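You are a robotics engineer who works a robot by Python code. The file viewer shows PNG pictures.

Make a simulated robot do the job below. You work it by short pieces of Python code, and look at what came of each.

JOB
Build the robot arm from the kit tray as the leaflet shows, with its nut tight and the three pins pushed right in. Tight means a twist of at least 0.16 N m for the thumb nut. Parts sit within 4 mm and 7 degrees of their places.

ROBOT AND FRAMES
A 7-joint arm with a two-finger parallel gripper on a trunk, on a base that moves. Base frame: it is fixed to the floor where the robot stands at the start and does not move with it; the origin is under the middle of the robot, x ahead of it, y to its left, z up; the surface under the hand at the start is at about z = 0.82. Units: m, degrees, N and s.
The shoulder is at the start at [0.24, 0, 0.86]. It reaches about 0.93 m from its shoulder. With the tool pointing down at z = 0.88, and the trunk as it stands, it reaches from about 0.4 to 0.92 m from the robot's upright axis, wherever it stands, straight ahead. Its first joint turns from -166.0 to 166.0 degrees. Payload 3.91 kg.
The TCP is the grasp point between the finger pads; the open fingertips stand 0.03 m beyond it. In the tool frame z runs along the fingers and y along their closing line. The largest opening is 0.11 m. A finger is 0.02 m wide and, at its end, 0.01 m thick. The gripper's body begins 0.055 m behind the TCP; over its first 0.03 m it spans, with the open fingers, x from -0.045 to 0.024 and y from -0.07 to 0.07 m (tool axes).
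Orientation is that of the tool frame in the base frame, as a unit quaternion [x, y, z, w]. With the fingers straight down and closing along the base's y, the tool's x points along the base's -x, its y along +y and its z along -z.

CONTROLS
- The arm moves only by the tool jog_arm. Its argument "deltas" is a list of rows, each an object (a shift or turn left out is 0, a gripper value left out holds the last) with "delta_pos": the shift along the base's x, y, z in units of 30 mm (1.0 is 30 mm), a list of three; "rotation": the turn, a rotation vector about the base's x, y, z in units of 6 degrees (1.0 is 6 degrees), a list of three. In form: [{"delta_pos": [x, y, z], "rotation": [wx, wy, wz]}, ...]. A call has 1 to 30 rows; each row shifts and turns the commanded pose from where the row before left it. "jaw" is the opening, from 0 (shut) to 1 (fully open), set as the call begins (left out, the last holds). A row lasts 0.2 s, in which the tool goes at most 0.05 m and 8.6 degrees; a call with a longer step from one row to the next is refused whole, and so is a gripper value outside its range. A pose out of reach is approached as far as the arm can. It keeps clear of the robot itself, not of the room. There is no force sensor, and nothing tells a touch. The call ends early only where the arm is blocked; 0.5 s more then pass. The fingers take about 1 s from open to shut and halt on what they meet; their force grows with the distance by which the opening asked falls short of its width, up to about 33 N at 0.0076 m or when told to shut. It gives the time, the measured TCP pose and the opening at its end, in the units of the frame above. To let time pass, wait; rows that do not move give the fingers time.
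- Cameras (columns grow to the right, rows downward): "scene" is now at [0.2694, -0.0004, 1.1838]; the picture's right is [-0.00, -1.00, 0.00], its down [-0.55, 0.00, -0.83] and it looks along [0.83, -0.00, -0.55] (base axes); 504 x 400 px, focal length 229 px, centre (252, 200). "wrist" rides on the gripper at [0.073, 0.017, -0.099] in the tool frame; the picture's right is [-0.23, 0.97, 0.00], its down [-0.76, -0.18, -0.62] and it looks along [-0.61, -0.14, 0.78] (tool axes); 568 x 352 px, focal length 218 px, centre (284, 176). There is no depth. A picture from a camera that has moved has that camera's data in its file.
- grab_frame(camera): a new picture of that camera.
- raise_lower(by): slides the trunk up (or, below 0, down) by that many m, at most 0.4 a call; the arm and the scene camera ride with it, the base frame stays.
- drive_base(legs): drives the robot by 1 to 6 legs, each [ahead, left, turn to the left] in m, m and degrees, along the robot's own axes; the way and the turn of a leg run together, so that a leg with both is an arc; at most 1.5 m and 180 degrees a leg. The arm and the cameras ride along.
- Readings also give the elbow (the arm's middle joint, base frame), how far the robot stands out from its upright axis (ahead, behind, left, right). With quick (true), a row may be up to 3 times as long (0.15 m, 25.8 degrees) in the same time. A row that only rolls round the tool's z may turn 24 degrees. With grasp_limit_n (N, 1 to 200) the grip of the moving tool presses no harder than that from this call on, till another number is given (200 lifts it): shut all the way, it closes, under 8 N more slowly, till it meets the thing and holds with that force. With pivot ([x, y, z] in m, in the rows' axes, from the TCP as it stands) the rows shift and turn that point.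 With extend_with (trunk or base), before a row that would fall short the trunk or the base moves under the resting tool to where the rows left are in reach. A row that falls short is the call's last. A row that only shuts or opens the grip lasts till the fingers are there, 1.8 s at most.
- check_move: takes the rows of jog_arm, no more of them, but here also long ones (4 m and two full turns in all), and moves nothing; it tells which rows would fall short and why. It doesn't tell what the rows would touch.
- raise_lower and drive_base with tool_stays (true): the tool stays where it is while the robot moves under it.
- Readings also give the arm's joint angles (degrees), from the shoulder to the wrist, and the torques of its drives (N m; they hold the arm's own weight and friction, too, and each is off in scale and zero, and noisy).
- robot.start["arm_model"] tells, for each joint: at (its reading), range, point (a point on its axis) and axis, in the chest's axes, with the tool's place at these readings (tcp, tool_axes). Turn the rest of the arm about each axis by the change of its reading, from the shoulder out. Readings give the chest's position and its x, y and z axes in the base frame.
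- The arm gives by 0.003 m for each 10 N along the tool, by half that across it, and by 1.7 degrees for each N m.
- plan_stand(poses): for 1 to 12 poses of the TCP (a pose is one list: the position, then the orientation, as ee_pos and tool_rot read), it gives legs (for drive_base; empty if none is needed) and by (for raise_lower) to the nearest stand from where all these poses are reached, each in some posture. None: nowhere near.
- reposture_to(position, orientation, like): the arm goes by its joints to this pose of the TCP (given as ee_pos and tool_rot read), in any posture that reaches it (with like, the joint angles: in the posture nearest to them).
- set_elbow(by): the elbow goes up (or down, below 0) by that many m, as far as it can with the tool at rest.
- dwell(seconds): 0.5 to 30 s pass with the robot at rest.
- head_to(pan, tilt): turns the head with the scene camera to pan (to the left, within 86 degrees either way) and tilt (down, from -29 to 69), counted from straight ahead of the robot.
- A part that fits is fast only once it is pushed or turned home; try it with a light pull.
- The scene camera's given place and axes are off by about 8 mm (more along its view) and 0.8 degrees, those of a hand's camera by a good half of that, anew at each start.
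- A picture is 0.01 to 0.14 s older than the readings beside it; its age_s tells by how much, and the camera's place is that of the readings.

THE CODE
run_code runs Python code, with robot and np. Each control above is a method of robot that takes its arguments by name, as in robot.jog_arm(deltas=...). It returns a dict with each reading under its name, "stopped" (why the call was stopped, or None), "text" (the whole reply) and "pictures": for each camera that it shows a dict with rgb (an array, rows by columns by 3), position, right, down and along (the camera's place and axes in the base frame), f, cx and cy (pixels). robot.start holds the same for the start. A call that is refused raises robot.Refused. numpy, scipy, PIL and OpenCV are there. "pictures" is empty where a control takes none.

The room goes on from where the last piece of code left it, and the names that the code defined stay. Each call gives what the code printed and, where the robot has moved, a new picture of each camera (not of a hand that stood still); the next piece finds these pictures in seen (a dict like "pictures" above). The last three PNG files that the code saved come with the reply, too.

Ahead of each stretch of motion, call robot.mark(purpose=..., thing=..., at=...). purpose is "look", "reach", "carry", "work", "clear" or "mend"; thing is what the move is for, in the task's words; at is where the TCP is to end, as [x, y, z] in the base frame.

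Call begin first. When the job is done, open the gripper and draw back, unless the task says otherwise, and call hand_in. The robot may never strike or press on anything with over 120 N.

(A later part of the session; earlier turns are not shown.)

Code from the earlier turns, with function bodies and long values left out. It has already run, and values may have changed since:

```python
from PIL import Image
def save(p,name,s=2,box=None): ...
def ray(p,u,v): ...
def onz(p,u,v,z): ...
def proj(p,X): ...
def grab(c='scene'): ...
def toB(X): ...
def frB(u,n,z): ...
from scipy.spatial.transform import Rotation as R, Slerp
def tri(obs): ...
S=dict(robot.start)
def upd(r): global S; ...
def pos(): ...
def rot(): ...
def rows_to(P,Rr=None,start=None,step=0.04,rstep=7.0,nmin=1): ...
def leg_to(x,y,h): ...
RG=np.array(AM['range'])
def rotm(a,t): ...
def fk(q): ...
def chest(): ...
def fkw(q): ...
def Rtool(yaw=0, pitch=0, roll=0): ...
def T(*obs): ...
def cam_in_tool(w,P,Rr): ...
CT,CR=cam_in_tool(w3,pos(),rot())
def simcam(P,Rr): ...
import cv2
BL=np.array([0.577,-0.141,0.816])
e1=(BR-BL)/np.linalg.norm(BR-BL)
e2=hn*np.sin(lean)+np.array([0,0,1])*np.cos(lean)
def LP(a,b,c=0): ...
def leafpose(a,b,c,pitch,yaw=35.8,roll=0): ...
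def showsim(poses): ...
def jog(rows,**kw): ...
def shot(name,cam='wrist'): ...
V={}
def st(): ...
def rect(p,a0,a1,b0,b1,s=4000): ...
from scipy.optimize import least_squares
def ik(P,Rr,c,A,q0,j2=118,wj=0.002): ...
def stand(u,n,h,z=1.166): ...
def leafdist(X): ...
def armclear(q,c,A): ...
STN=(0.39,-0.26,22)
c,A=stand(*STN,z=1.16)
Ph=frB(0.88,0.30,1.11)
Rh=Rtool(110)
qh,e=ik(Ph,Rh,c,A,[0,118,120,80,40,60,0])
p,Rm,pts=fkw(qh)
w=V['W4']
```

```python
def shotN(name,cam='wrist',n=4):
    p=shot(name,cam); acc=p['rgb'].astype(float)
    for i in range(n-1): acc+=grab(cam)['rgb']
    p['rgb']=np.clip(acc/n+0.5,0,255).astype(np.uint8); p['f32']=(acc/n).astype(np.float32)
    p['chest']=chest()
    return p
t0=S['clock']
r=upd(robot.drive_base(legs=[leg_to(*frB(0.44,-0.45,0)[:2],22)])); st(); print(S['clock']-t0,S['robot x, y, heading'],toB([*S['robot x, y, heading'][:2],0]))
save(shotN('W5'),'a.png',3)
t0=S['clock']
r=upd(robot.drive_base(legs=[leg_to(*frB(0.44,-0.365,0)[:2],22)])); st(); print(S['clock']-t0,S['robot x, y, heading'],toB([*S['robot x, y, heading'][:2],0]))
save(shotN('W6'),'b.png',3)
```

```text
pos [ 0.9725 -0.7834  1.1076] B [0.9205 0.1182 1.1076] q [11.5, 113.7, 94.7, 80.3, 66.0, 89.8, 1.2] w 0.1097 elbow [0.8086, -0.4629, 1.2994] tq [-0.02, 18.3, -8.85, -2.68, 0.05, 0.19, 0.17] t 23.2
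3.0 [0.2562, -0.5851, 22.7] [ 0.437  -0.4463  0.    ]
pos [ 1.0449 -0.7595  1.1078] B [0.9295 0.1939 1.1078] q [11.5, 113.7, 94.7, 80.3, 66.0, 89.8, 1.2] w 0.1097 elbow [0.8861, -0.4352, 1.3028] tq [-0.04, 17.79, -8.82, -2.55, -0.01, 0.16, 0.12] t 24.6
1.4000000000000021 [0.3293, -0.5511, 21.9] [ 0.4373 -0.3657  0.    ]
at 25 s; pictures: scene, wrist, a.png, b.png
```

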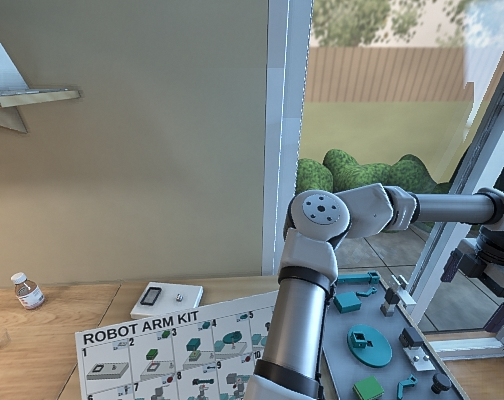

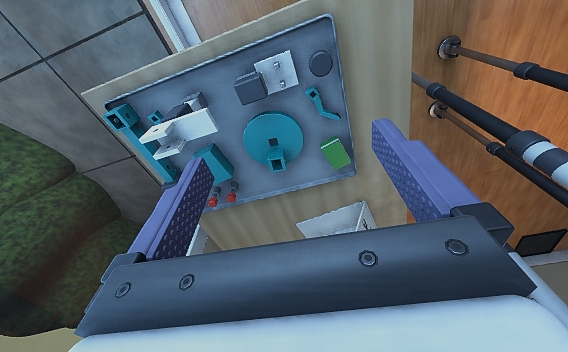

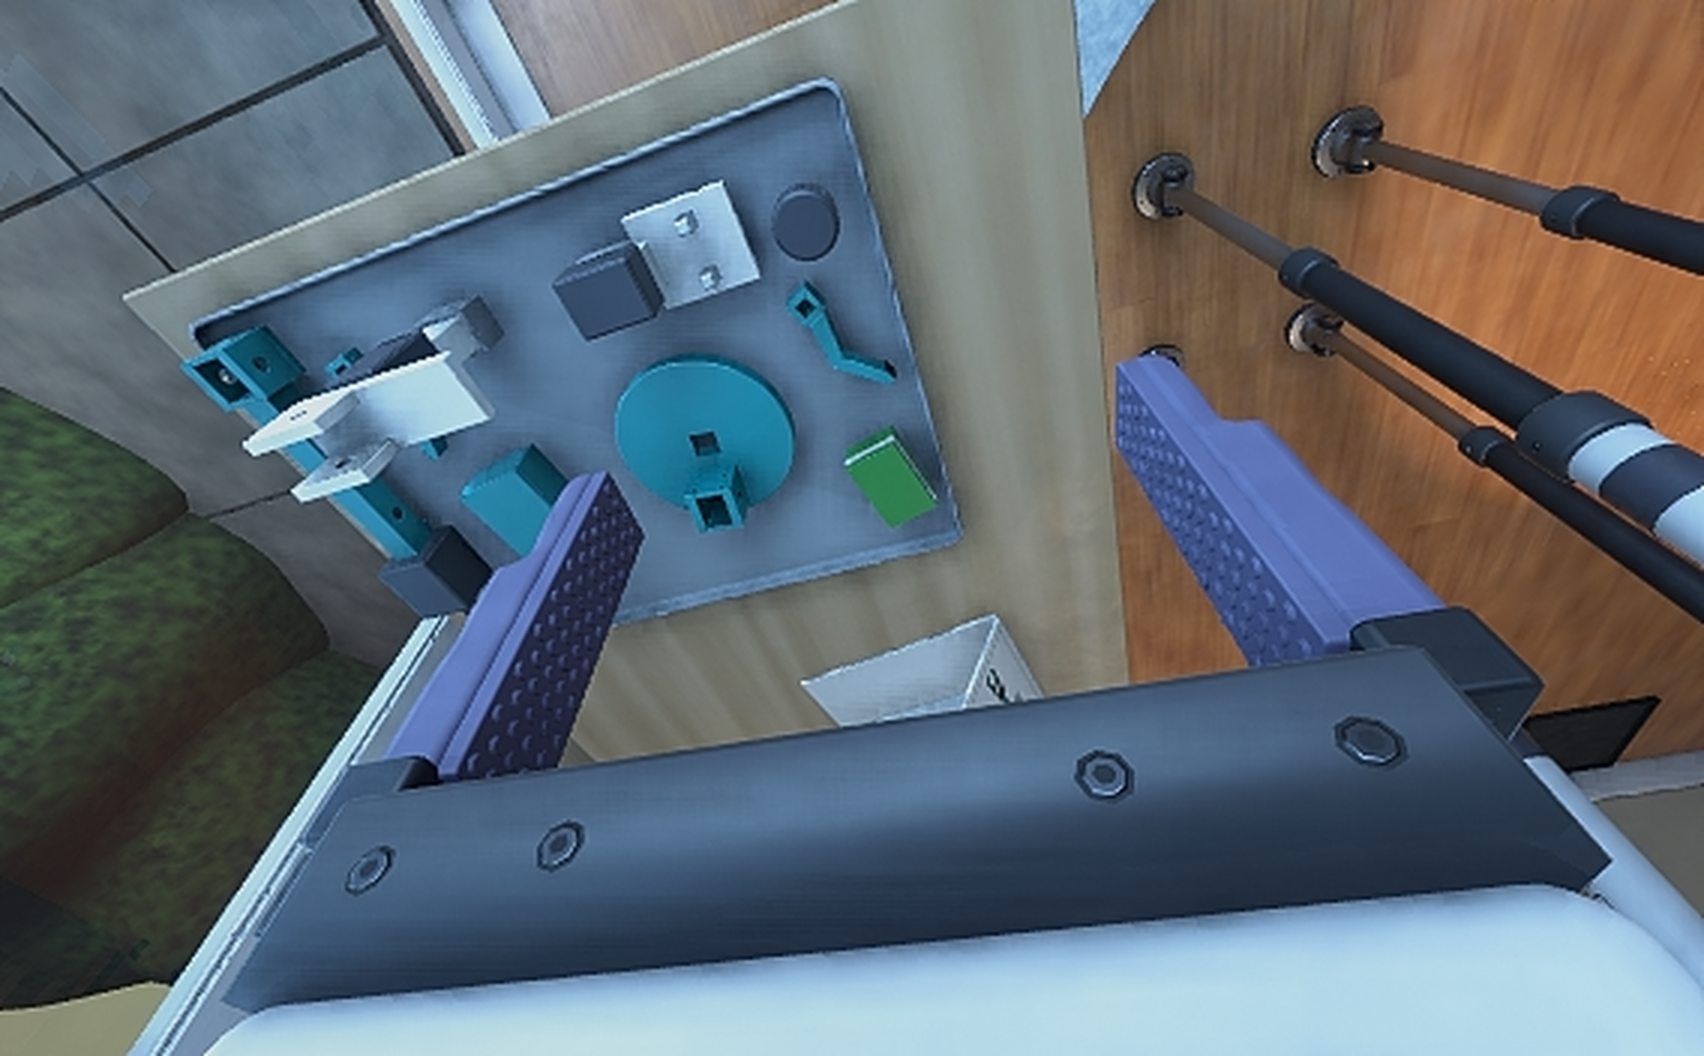

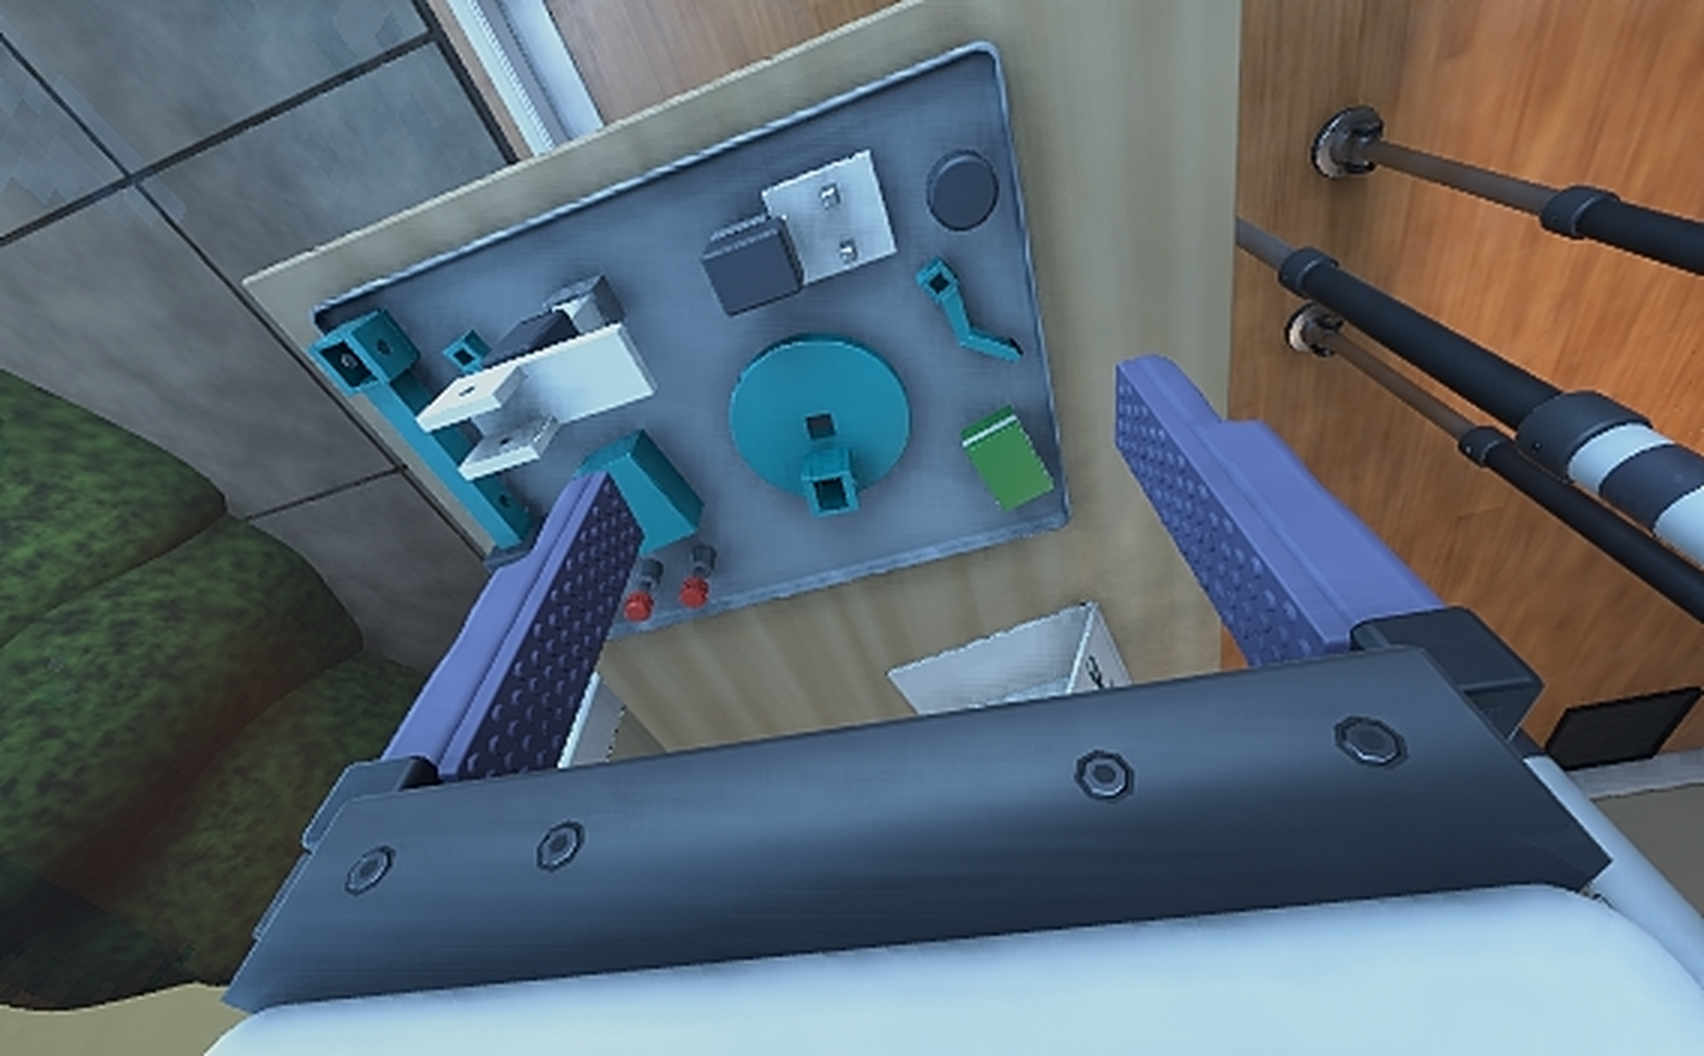

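```python
shotN('S6','scene')
t0=S['clock']
r=upd(robot.drive_base(legs=[leg_to(*frB(0.44,-0.272,0)[:2],22)])); st(); print(S['clock']-t0,S['robot x, y, heading'],toB([*S['robot x, y, heading'][:2],0]))
r=upd(robot.head_to(pan=3,tilt=52))
save(shotN('W7'),'a.png',3)
save(shotN('S7','scene'),'b.png',3)
print(V['S7']['position'],toB(V['S7']['position']))
```

```text
pos [ 1.1317 -0.7218  1.1086] B [0.9322 0.2885 1.1086] q [11.5, 113.7, 94.7, 80.3, 66.0, 89.8, 1.3] w 0.1097 elbow [0.9702, -0.3985, 1.3024] tq [-0.41, 18.27, -8.69, -2.67, 0.05, 0.16, 0.12] t 26.2
1.5999999999999979 [0.4172, -0.5083, 22.1] [ 0.4358 -0.268   0.    ]
[ 0.6485 -0.4152  1.4542] [ 0.4496 -0.019   1.4542]
at 27 s; pictures: scene, wrist, a.png, b.png
```

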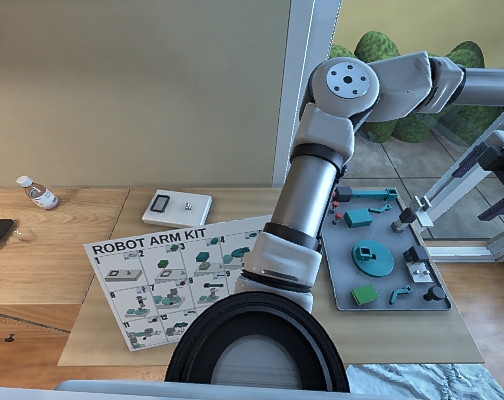

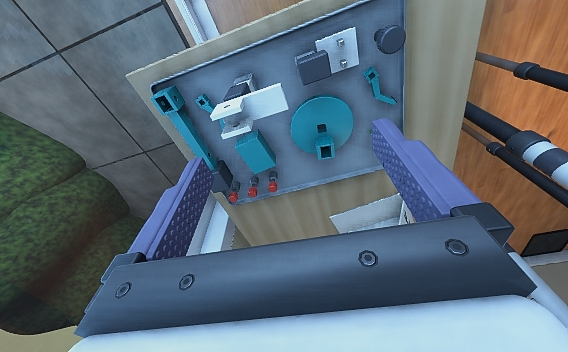

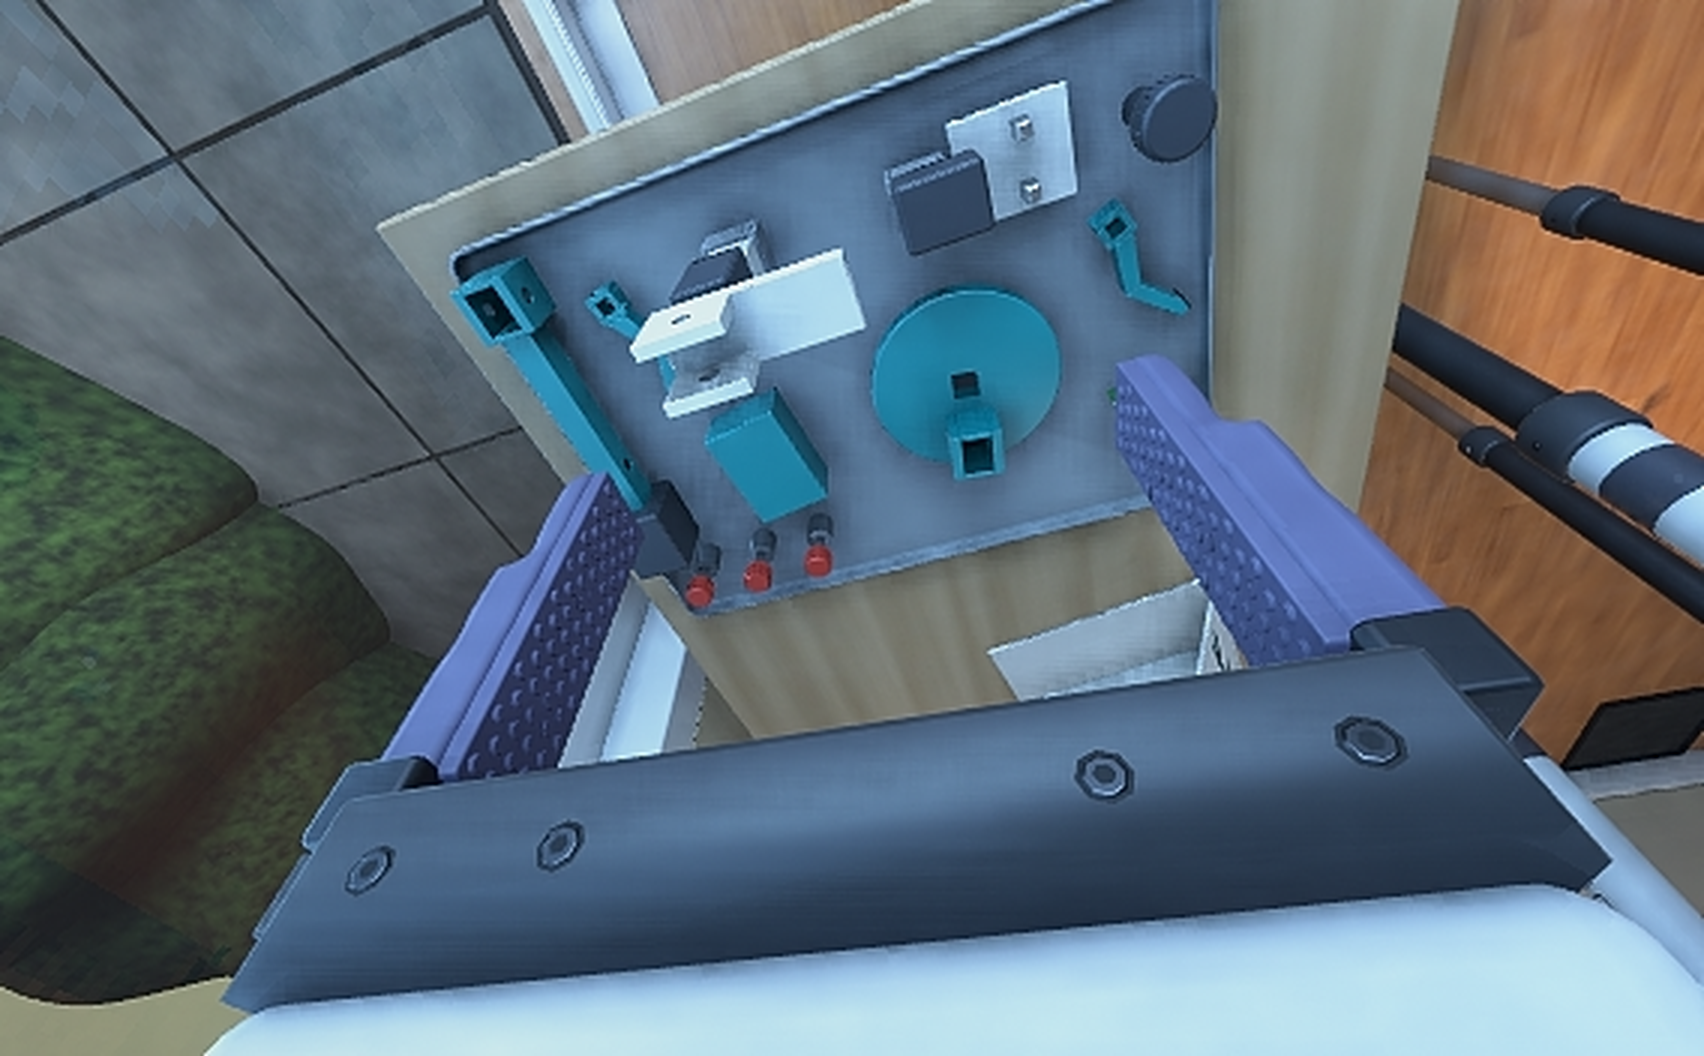

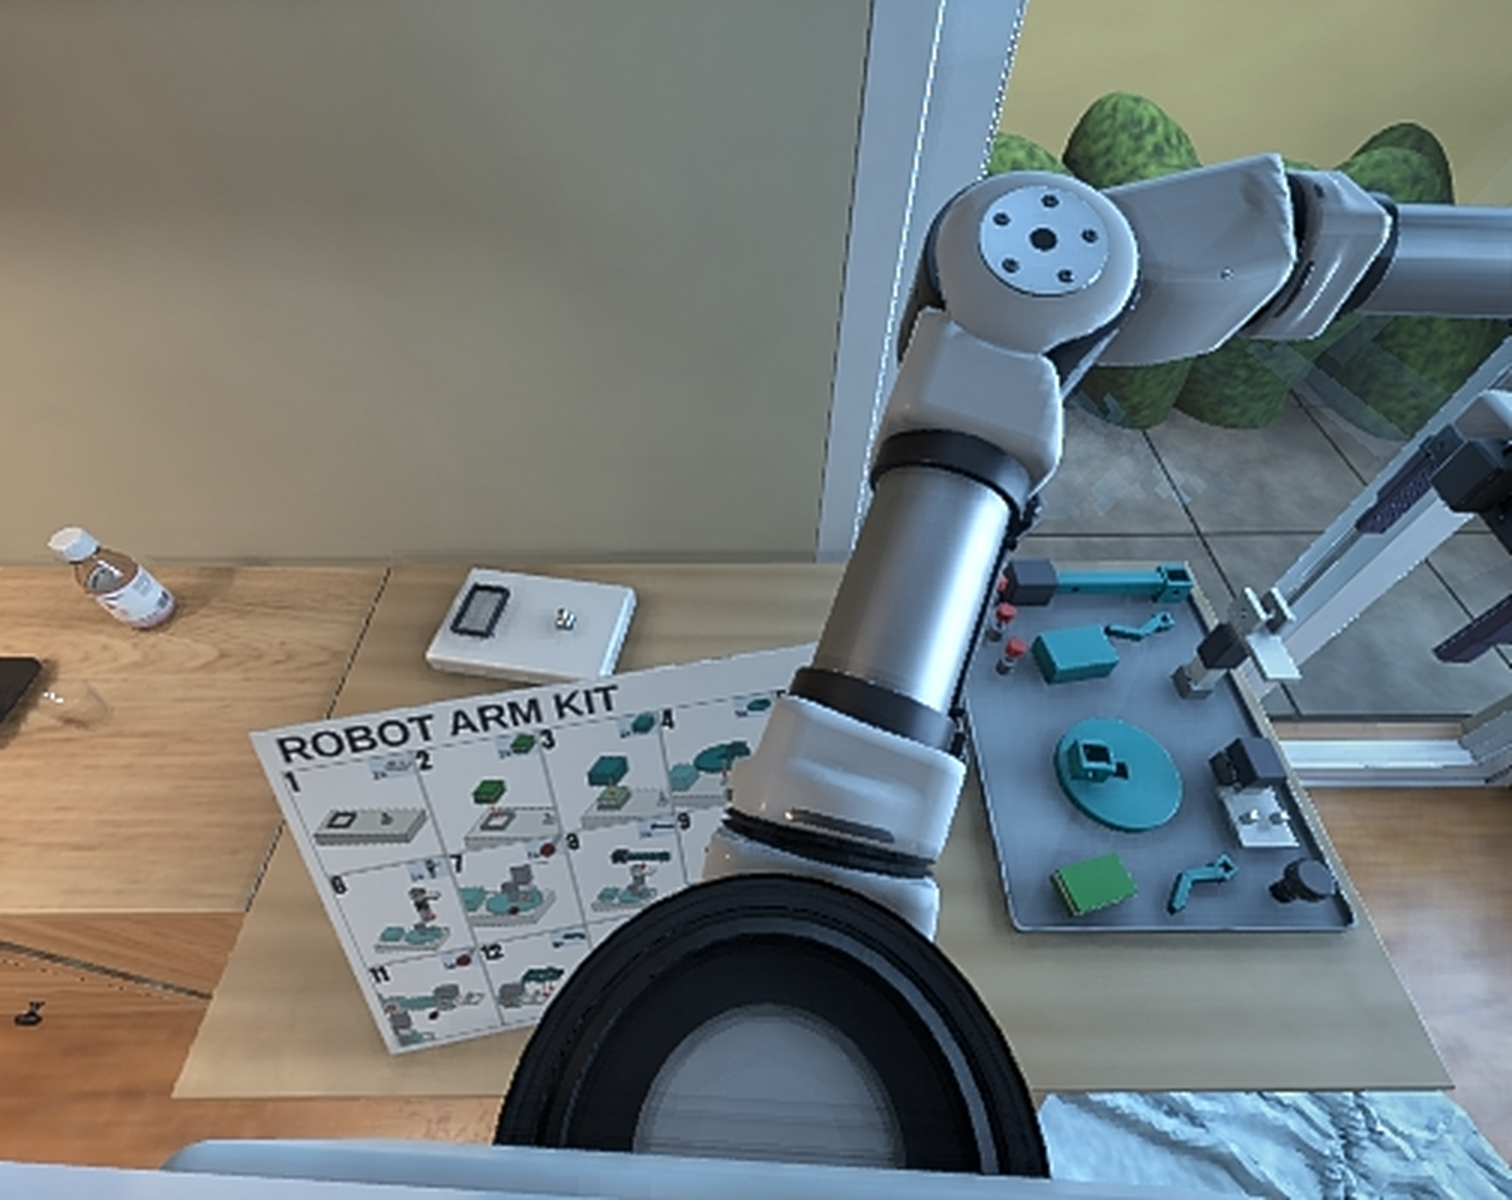

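```python
for k in ('W4','W5','W6','W7'):
    v=V[k]; ct,cr=cam_in_tool(v,v['P'],v['R']); print(k,v['position'],v['P'],ct,R.from_matrix(CR.T@cr).as_rotvec(degrees=True),v['right'][2],v['down'][2],v['along'][2],v['R'].as_matrix()[2])
print(repr(V['W7']['position'][0]),repr(S['ee_pos']),repr(S['tool_rot']))
print(robot.grab_frame(camera='wrist')['text'])
def zoom(p,box,s=8,gain=1.0,name=None,grid=True,gamma=1.0):
    x0,y0,x1,y1=box
    a=p.get('f32',p['rgb']).astype(np.float32)
    M=np.array([[s,0,-(x0-0.5)*s-0.5],[0,s,-(y0-0.5)*s-0.5]],np.float32)
    im=cv2.warpAffine(a,M,(int((x1-x0)*s),int((y1-y0)*s)),flags=cv2.INTER_CUBIC)
    im=np.clip(255*(np.clip(im,0,255)/255*gain)**gamma,0,255).astype(np.uint8)
    if grid:
        for x in range(int(np.ceil(x0/10)*10),int(x1),10):
            X=int((x-x0)*s); cv2.line(im,(X,0),(X,8),(255,255,0),1); cv2.putText(im,str(x),(X+2,18),0,0.38,(255,255,0),1)
        for y in range(int(np.ceil(y0/10)*10),int(y1),10):
            Y=int((y-y0)*s); cv2.line(im,(0,Y),(8,Y),(255,255,0),1); cv2.putText(im,str(y),(10,Y+4),0,0.38,(255,255,0),1)
    if name: Image.fromarray(im).save(name)
    return im
zoom(V['W7'],(140,60,310,210),9,name='a.png'); zoom(V['W6'],(220,40,370,180),9,name='b.png'); zoom(V['W4'],(0,130,170,280),9,name='c.png');
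```

```text
W4 [ 0.5181 -0.9162  1.2079] [ 0.5373 -0.8425  1.1085] [ 0.0741  0.0162 -0.0997] [-0.0505 -0.0894  0.0207] -0.002 0.6266 -0.7793 [-0.0029 -0.0028 -1.    ]
W5 [ 0.9845 -0.8583  1.2094] [ 0.9725 -0.7834  1.1076] [ 0.0741  0.0155 -0.1019] [ 0.0304 -0.272   0.0054] -0.0011 0.6239 -0.7815 [-0.0016  0.0011 -1.    ]
W6 [ 1.0547 -0.8364  1.2073] [ 1.0449 -0.7595  1.1078] [ 0.0754  0.017  -0.0997] [ 0.0255 -0.121   0.0396] 0.0 0.6251 -0.7806 [-0.0028 -0.0005 -1.    ]
W7 [ 1.14   -0.7973  1.2077] [ 1.1311 -0.7204  1.1094] [ 0.0752  0.0178 -0.0984] [-0.028   0.0076 -0.0061] -0.0003 0.6248 -0.7807 [-0.0011 -0.0016 -1.    ]
np.float64(1.14) [1.1311, -0.7204, 1.1094] [0.819, -0.573, 0.0, -0.001]
taken
at 27 s; pictures: a.png, b.png, c.png
```

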